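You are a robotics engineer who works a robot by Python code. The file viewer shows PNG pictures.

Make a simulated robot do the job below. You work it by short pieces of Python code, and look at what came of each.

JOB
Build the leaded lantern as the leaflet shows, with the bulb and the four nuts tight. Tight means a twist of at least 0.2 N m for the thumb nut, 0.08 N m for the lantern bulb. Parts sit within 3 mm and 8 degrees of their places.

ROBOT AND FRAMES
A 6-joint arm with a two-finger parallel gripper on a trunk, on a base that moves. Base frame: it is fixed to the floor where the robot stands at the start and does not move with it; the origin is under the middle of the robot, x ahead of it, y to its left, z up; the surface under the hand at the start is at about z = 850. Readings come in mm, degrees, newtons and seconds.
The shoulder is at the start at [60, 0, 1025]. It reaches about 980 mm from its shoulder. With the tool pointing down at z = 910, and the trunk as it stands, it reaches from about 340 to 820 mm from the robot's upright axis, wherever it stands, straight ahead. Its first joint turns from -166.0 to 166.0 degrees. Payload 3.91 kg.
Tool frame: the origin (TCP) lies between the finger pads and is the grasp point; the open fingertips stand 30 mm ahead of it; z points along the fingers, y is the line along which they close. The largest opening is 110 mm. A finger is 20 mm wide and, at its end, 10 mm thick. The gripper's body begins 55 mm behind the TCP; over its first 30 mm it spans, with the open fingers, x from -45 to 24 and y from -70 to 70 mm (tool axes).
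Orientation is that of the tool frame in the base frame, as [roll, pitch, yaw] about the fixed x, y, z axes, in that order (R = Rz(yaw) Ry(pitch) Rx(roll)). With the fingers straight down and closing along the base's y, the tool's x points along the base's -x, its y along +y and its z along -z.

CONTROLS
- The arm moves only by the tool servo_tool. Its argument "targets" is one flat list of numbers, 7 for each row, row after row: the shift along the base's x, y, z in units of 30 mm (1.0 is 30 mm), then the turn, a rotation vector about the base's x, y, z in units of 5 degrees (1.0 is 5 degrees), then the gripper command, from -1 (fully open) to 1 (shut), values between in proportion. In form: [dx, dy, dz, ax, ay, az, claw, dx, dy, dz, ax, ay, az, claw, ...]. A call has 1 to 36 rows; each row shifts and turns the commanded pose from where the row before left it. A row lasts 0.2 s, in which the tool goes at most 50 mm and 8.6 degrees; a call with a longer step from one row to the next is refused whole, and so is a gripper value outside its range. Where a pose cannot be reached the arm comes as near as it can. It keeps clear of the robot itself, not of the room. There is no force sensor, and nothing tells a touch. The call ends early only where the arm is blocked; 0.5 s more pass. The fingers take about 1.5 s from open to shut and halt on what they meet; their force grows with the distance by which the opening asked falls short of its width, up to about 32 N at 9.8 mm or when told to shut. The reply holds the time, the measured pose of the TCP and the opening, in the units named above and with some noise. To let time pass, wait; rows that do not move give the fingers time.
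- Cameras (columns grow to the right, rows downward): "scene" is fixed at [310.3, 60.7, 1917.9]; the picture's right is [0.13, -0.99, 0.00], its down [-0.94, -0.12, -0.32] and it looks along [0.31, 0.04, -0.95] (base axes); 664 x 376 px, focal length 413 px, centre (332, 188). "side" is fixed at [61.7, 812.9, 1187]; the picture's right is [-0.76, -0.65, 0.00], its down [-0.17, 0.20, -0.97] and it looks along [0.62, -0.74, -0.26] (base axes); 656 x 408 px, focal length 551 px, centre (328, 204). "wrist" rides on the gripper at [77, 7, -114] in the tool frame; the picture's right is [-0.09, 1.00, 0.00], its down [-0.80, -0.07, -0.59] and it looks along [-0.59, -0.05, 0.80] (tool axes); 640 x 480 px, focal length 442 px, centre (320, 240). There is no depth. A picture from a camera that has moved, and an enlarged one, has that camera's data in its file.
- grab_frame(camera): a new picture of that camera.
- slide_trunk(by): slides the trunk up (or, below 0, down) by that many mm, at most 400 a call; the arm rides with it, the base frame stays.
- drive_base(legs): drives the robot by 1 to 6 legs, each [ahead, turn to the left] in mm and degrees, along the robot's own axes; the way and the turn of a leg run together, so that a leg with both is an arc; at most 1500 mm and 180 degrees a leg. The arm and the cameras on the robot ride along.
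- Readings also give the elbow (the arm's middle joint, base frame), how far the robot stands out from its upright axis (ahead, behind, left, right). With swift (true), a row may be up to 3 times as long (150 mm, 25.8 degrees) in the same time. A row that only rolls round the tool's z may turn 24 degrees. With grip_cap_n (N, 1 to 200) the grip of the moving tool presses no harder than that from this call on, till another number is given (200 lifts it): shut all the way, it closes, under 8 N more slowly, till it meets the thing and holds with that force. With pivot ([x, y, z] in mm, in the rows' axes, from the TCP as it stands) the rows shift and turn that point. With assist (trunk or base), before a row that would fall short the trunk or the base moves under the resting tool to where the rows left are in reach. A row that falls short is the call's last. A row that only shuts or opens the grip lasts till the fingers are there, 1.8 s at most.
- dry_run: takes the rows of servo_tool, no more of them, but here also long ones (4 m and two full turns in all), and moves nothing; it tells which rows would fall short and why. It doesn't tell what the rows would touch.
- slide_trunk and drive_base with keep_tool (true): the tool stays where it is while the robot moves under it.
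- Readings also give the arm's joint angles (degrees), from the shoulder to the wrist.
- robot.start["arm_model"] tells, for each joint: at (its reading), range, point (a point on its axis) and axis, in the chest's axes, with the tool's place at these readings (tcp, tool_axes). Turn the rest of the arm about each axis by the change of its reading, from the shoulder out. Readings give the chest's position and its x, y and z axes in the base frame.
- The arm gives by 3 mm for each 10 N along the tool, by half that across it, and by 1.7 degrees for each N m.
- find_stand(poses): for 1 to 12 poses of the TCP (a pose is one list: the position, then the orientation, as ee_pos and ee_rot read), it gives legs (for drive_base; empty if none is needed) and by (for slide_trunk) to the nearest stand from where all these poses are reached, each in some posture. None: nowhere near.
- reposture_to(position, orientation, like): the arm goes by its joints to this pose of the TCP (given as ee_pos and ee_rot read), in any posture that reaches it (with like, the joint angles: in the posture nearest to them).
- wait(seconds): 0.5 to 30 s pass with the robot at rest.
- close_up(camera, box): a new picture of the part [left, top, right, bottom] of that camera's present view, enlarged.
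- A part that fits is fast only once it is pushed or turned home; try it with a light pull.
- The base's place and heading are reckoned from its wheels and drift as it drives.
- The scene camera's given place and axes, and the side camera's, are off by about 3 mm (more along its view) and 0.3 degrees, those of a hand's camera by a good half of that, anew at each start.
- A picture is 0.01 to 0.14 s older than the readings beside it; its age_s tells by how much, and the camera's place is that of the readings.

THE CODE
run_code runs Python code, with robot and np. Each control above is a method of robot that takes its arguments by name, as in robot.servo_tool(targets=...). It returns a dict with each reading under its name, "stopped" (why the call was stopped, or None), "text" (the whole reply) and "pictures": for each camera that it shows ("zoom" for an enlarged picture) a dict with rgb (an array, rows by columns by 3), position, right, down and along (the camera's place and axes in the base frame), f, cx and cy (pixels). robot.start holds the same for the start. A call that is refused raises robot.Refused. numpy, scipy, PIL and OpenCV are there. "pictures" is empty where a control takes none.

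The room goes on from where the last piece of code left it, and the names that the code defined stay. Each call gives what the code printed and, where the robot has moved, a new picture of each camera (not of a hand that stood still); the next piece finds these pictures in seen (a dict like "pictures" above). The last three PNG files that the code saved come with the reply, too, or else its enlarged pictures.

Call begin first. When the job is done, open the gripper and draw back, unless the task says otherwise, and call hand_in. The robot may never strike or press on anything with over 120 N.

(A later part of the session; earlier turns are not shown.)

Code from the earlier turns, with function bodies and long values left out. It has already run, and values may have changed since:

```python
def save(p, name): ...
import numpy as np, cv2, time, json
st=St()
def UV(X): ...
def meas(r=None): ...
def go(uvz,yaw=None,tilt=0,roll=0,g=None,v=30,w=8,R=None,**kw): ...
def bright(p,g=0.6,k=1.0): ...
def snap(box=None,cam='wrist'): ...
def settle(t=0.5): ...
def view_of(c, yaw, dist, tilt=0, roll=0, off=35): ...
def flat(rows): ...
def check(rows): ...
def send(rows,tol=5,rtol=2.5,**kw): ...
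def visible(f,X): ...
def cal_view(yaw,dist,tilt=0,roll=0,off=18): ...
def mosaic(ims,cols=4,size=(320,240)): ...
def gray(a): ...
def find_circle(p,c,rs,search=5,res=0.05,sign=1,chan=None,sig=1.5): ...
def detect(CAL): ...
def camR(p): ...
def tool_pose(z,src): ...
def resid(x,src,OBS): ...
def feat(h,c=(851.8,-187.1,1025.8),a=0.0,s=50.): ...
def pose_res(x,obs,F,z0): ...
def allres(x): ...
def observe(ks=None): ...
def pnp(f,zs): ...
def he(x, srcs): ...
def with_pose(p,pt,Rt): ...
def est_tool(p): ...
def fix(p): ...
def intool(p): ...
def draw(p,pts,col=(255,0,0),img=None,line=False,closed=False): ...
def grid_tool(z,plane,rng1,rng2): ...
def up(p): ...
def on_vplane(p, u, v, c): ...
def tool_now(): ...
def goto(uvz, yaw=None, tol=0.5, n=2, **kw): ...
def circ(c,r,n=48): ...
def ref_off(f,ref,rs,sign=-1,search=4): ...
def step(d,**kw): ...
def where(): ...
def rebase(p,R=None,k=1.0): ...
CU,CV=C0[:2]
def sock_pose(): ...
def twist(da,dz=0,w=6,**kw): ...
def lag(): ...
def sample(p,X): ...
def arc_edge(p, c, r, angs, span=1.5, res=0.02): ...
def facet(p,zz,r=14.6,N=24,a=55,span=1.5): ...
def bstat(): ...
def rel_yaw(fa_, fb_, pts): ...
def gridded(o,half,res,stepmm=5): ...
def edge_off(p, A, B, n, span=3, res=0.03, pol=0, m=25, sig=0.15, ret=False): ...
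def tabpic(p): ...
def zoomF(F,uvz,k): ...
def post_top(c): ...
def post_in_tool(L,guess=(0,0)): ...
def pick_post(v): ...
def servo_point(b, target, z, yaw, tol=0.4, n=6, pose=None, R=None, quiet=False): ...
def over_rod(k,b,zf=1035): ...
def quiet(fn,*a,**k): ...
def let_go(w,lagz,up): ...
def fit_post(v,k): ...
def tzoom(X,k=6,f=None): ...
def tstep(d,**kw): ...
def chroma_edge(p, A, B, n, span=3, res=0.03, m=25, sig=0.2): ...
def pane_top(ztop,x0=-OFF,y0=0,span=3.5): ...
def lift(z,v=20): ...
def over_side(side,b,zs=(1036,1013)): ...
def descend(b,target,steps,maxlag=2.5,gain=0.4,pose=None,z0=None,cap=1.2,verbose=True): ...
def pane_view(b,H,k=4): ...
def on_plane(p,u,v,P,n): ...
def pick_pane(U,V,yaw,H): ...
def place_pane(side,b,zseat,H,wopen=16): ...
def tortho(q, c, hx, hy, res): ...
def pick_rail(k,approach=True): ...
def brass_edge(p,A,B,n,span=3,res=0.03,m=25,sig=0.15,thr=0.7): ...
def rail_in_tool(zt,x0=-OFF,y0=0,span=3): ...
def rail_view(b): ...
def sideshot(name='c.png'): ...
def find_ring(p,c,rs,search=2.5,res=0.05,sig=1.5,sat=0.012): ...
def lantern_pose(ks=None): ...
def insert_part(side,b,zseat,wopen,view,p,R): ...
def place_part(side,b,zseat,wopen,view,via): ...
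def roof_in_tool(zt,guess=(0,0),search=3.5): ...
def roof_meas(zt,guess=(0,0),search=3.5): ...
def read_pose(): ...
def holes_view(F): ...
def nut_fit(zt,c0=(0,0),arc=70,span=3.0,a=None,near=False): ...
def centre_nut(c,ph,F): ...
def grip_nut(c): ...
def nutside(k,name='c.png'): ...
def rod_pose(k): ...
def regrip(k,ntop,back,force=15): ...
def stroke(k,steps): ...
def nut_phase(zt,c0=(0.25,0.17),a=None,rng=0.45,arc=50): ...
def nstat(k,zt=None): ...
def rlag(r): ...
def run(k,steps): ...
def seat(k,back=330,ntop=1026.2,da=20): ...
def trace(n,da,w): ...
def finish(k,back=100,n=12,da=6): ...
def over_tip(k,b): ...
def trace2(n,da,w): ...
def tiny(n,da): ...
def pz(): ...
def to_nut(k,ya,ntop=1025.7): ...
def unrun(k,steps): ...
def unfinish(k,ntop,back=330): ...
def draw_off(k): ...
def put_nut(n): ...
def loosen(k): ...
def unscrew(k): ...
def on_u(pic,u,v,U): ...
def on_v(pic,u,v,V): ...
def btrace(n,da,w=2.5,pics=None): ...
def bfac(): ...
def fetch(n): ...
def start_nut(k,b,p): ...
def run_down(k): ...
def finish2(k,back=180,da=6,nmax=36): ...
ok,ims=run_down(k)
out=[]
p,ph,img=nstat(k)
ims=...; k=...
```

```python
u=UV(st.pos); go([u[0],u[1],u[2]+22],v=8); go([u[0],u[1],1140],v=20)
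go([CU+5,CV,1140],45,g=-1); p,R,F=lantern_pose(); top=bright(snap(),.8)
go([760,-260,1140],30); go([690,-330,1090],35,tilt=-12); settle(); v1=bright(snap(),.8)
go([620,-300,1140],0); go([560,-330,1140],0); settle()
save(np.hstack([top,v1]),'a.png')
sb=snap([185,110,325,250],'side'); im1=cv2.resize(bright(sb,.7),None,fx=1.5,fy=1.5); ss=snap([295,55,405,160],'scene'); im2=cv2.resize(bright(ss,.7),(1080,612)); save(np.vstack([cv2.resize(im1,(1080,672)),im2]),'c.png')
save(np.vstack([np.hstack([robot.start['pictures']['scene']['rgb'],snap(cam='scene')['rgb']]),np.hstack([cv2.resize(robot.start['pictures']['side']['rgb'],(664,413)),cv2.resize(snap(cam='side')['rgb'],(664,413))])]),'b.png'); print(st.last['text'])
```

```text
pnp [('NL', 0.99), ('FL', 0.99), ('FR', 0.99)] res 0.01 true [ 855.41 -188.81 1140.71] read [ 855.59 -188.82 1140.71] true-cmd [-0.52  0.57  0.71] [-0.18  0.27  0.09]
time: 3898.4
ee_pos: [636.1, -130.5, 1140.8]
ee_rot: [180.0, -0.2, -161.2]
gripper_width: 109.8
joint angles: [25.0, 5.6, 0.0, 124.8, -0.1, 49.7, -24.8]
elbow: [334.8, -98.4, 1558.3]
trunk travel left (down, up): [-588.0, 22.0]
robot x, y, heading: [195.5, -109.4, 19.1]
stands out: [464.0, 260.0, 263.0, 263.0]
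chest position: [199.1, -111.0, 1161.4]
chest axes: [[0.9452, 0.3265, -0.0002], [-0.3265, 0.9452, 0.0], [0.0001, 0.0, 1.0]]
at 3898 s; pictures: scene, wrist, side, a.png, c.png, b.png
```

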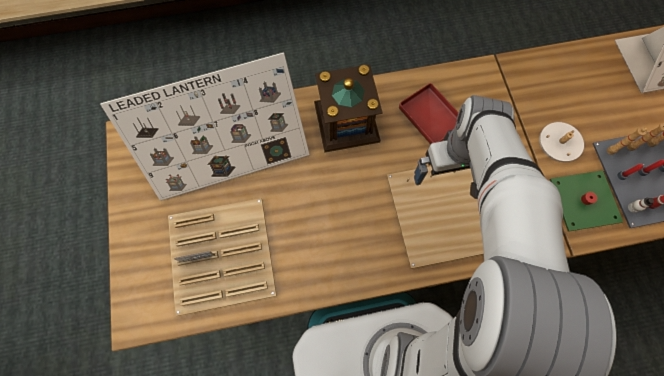

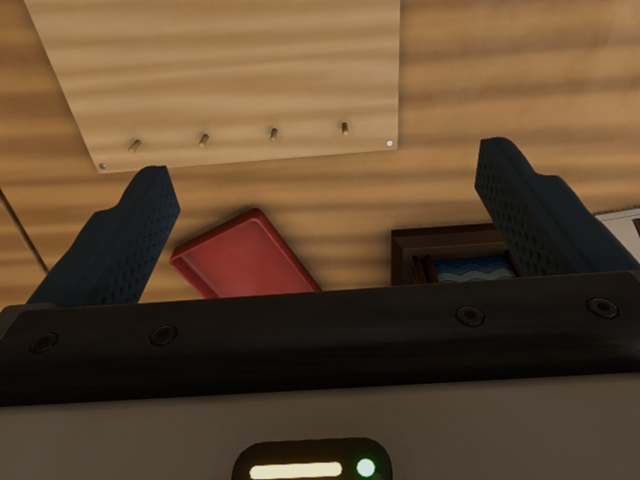

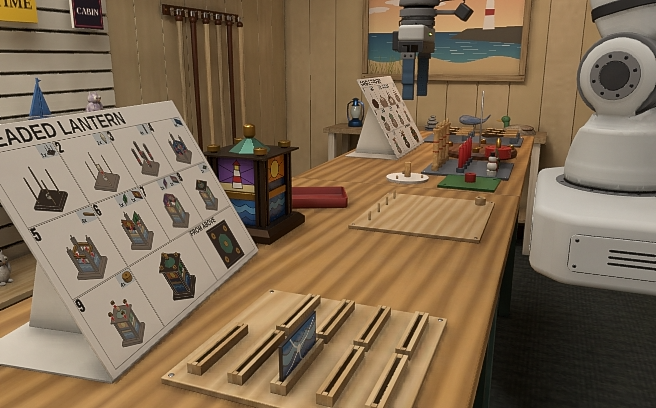

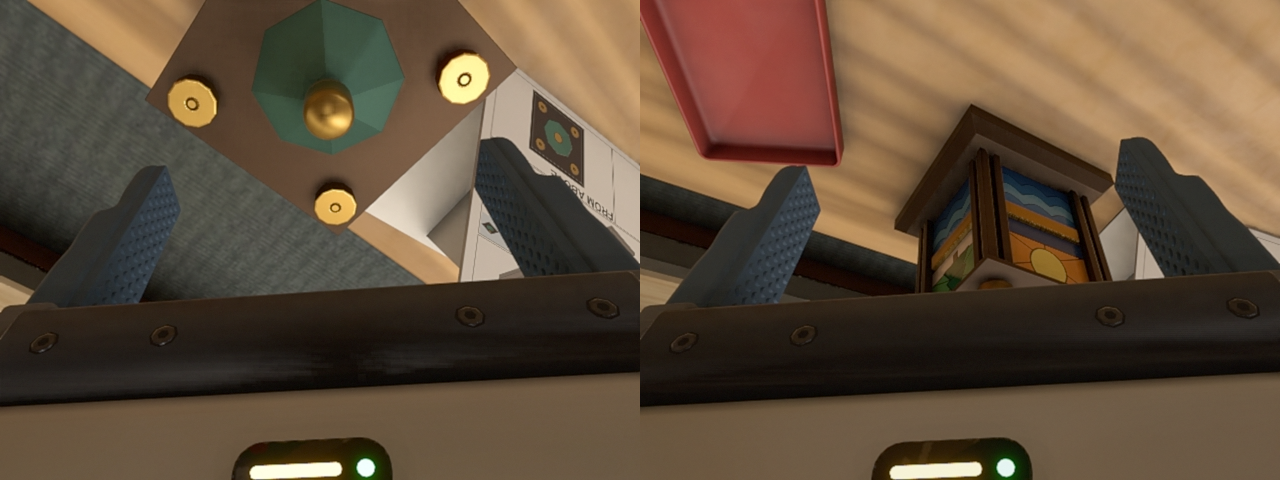

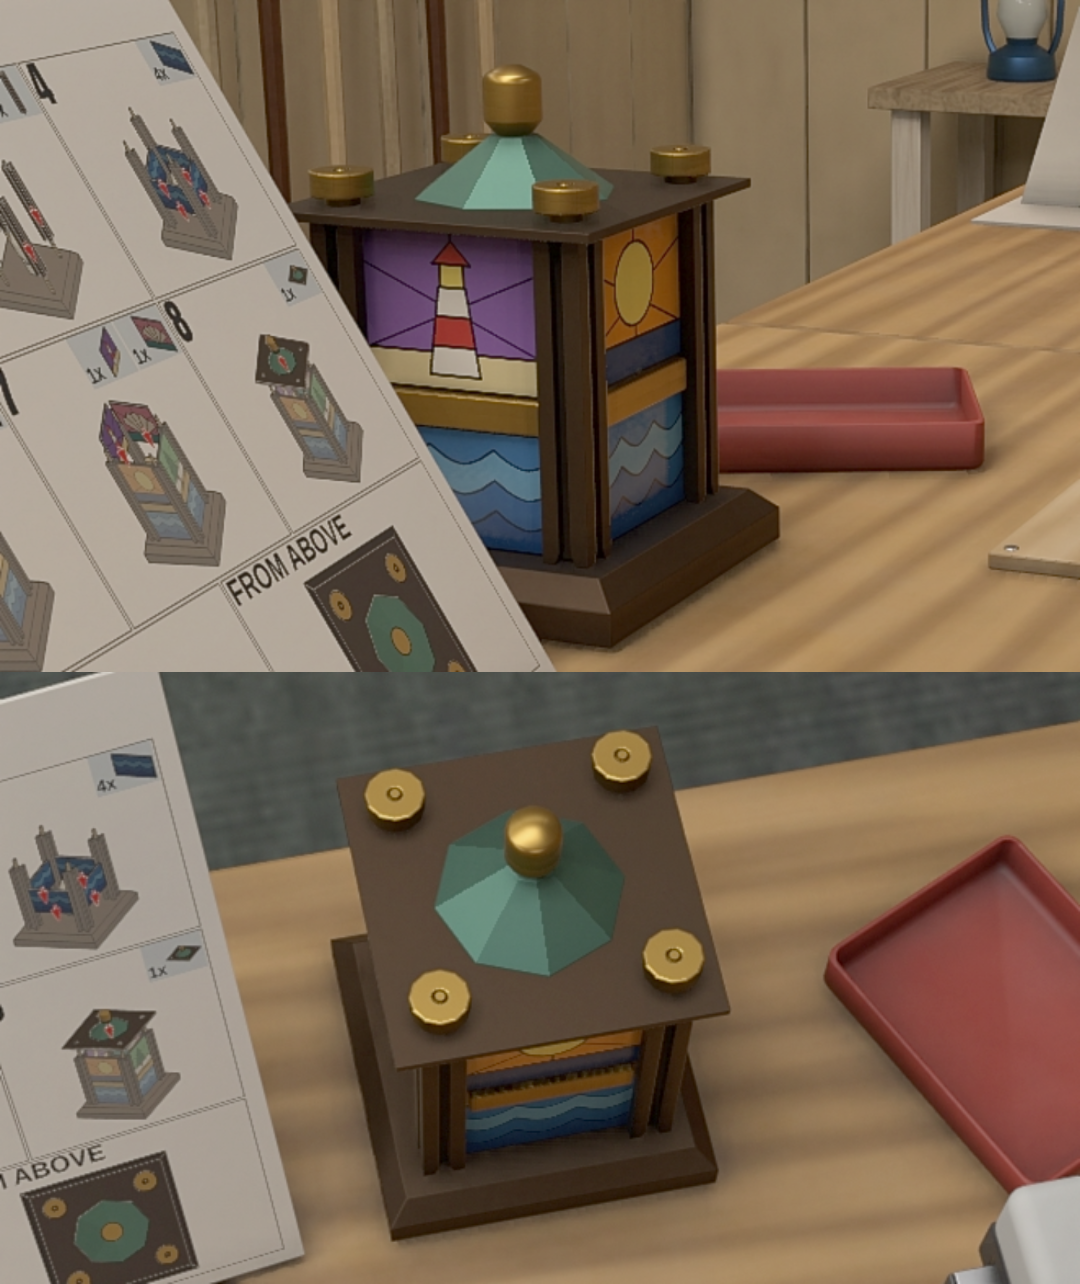

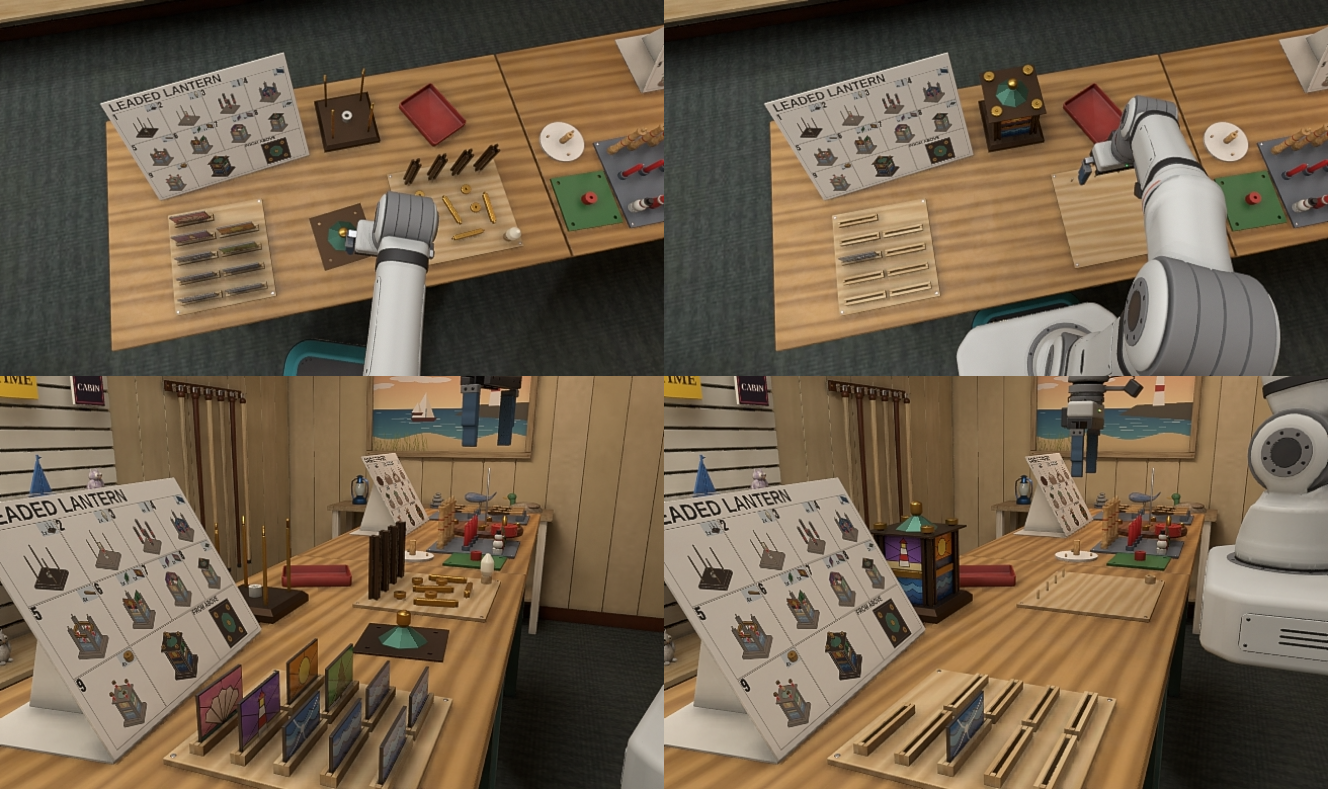

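Request:
hand_in()

```text
Handed in.
```

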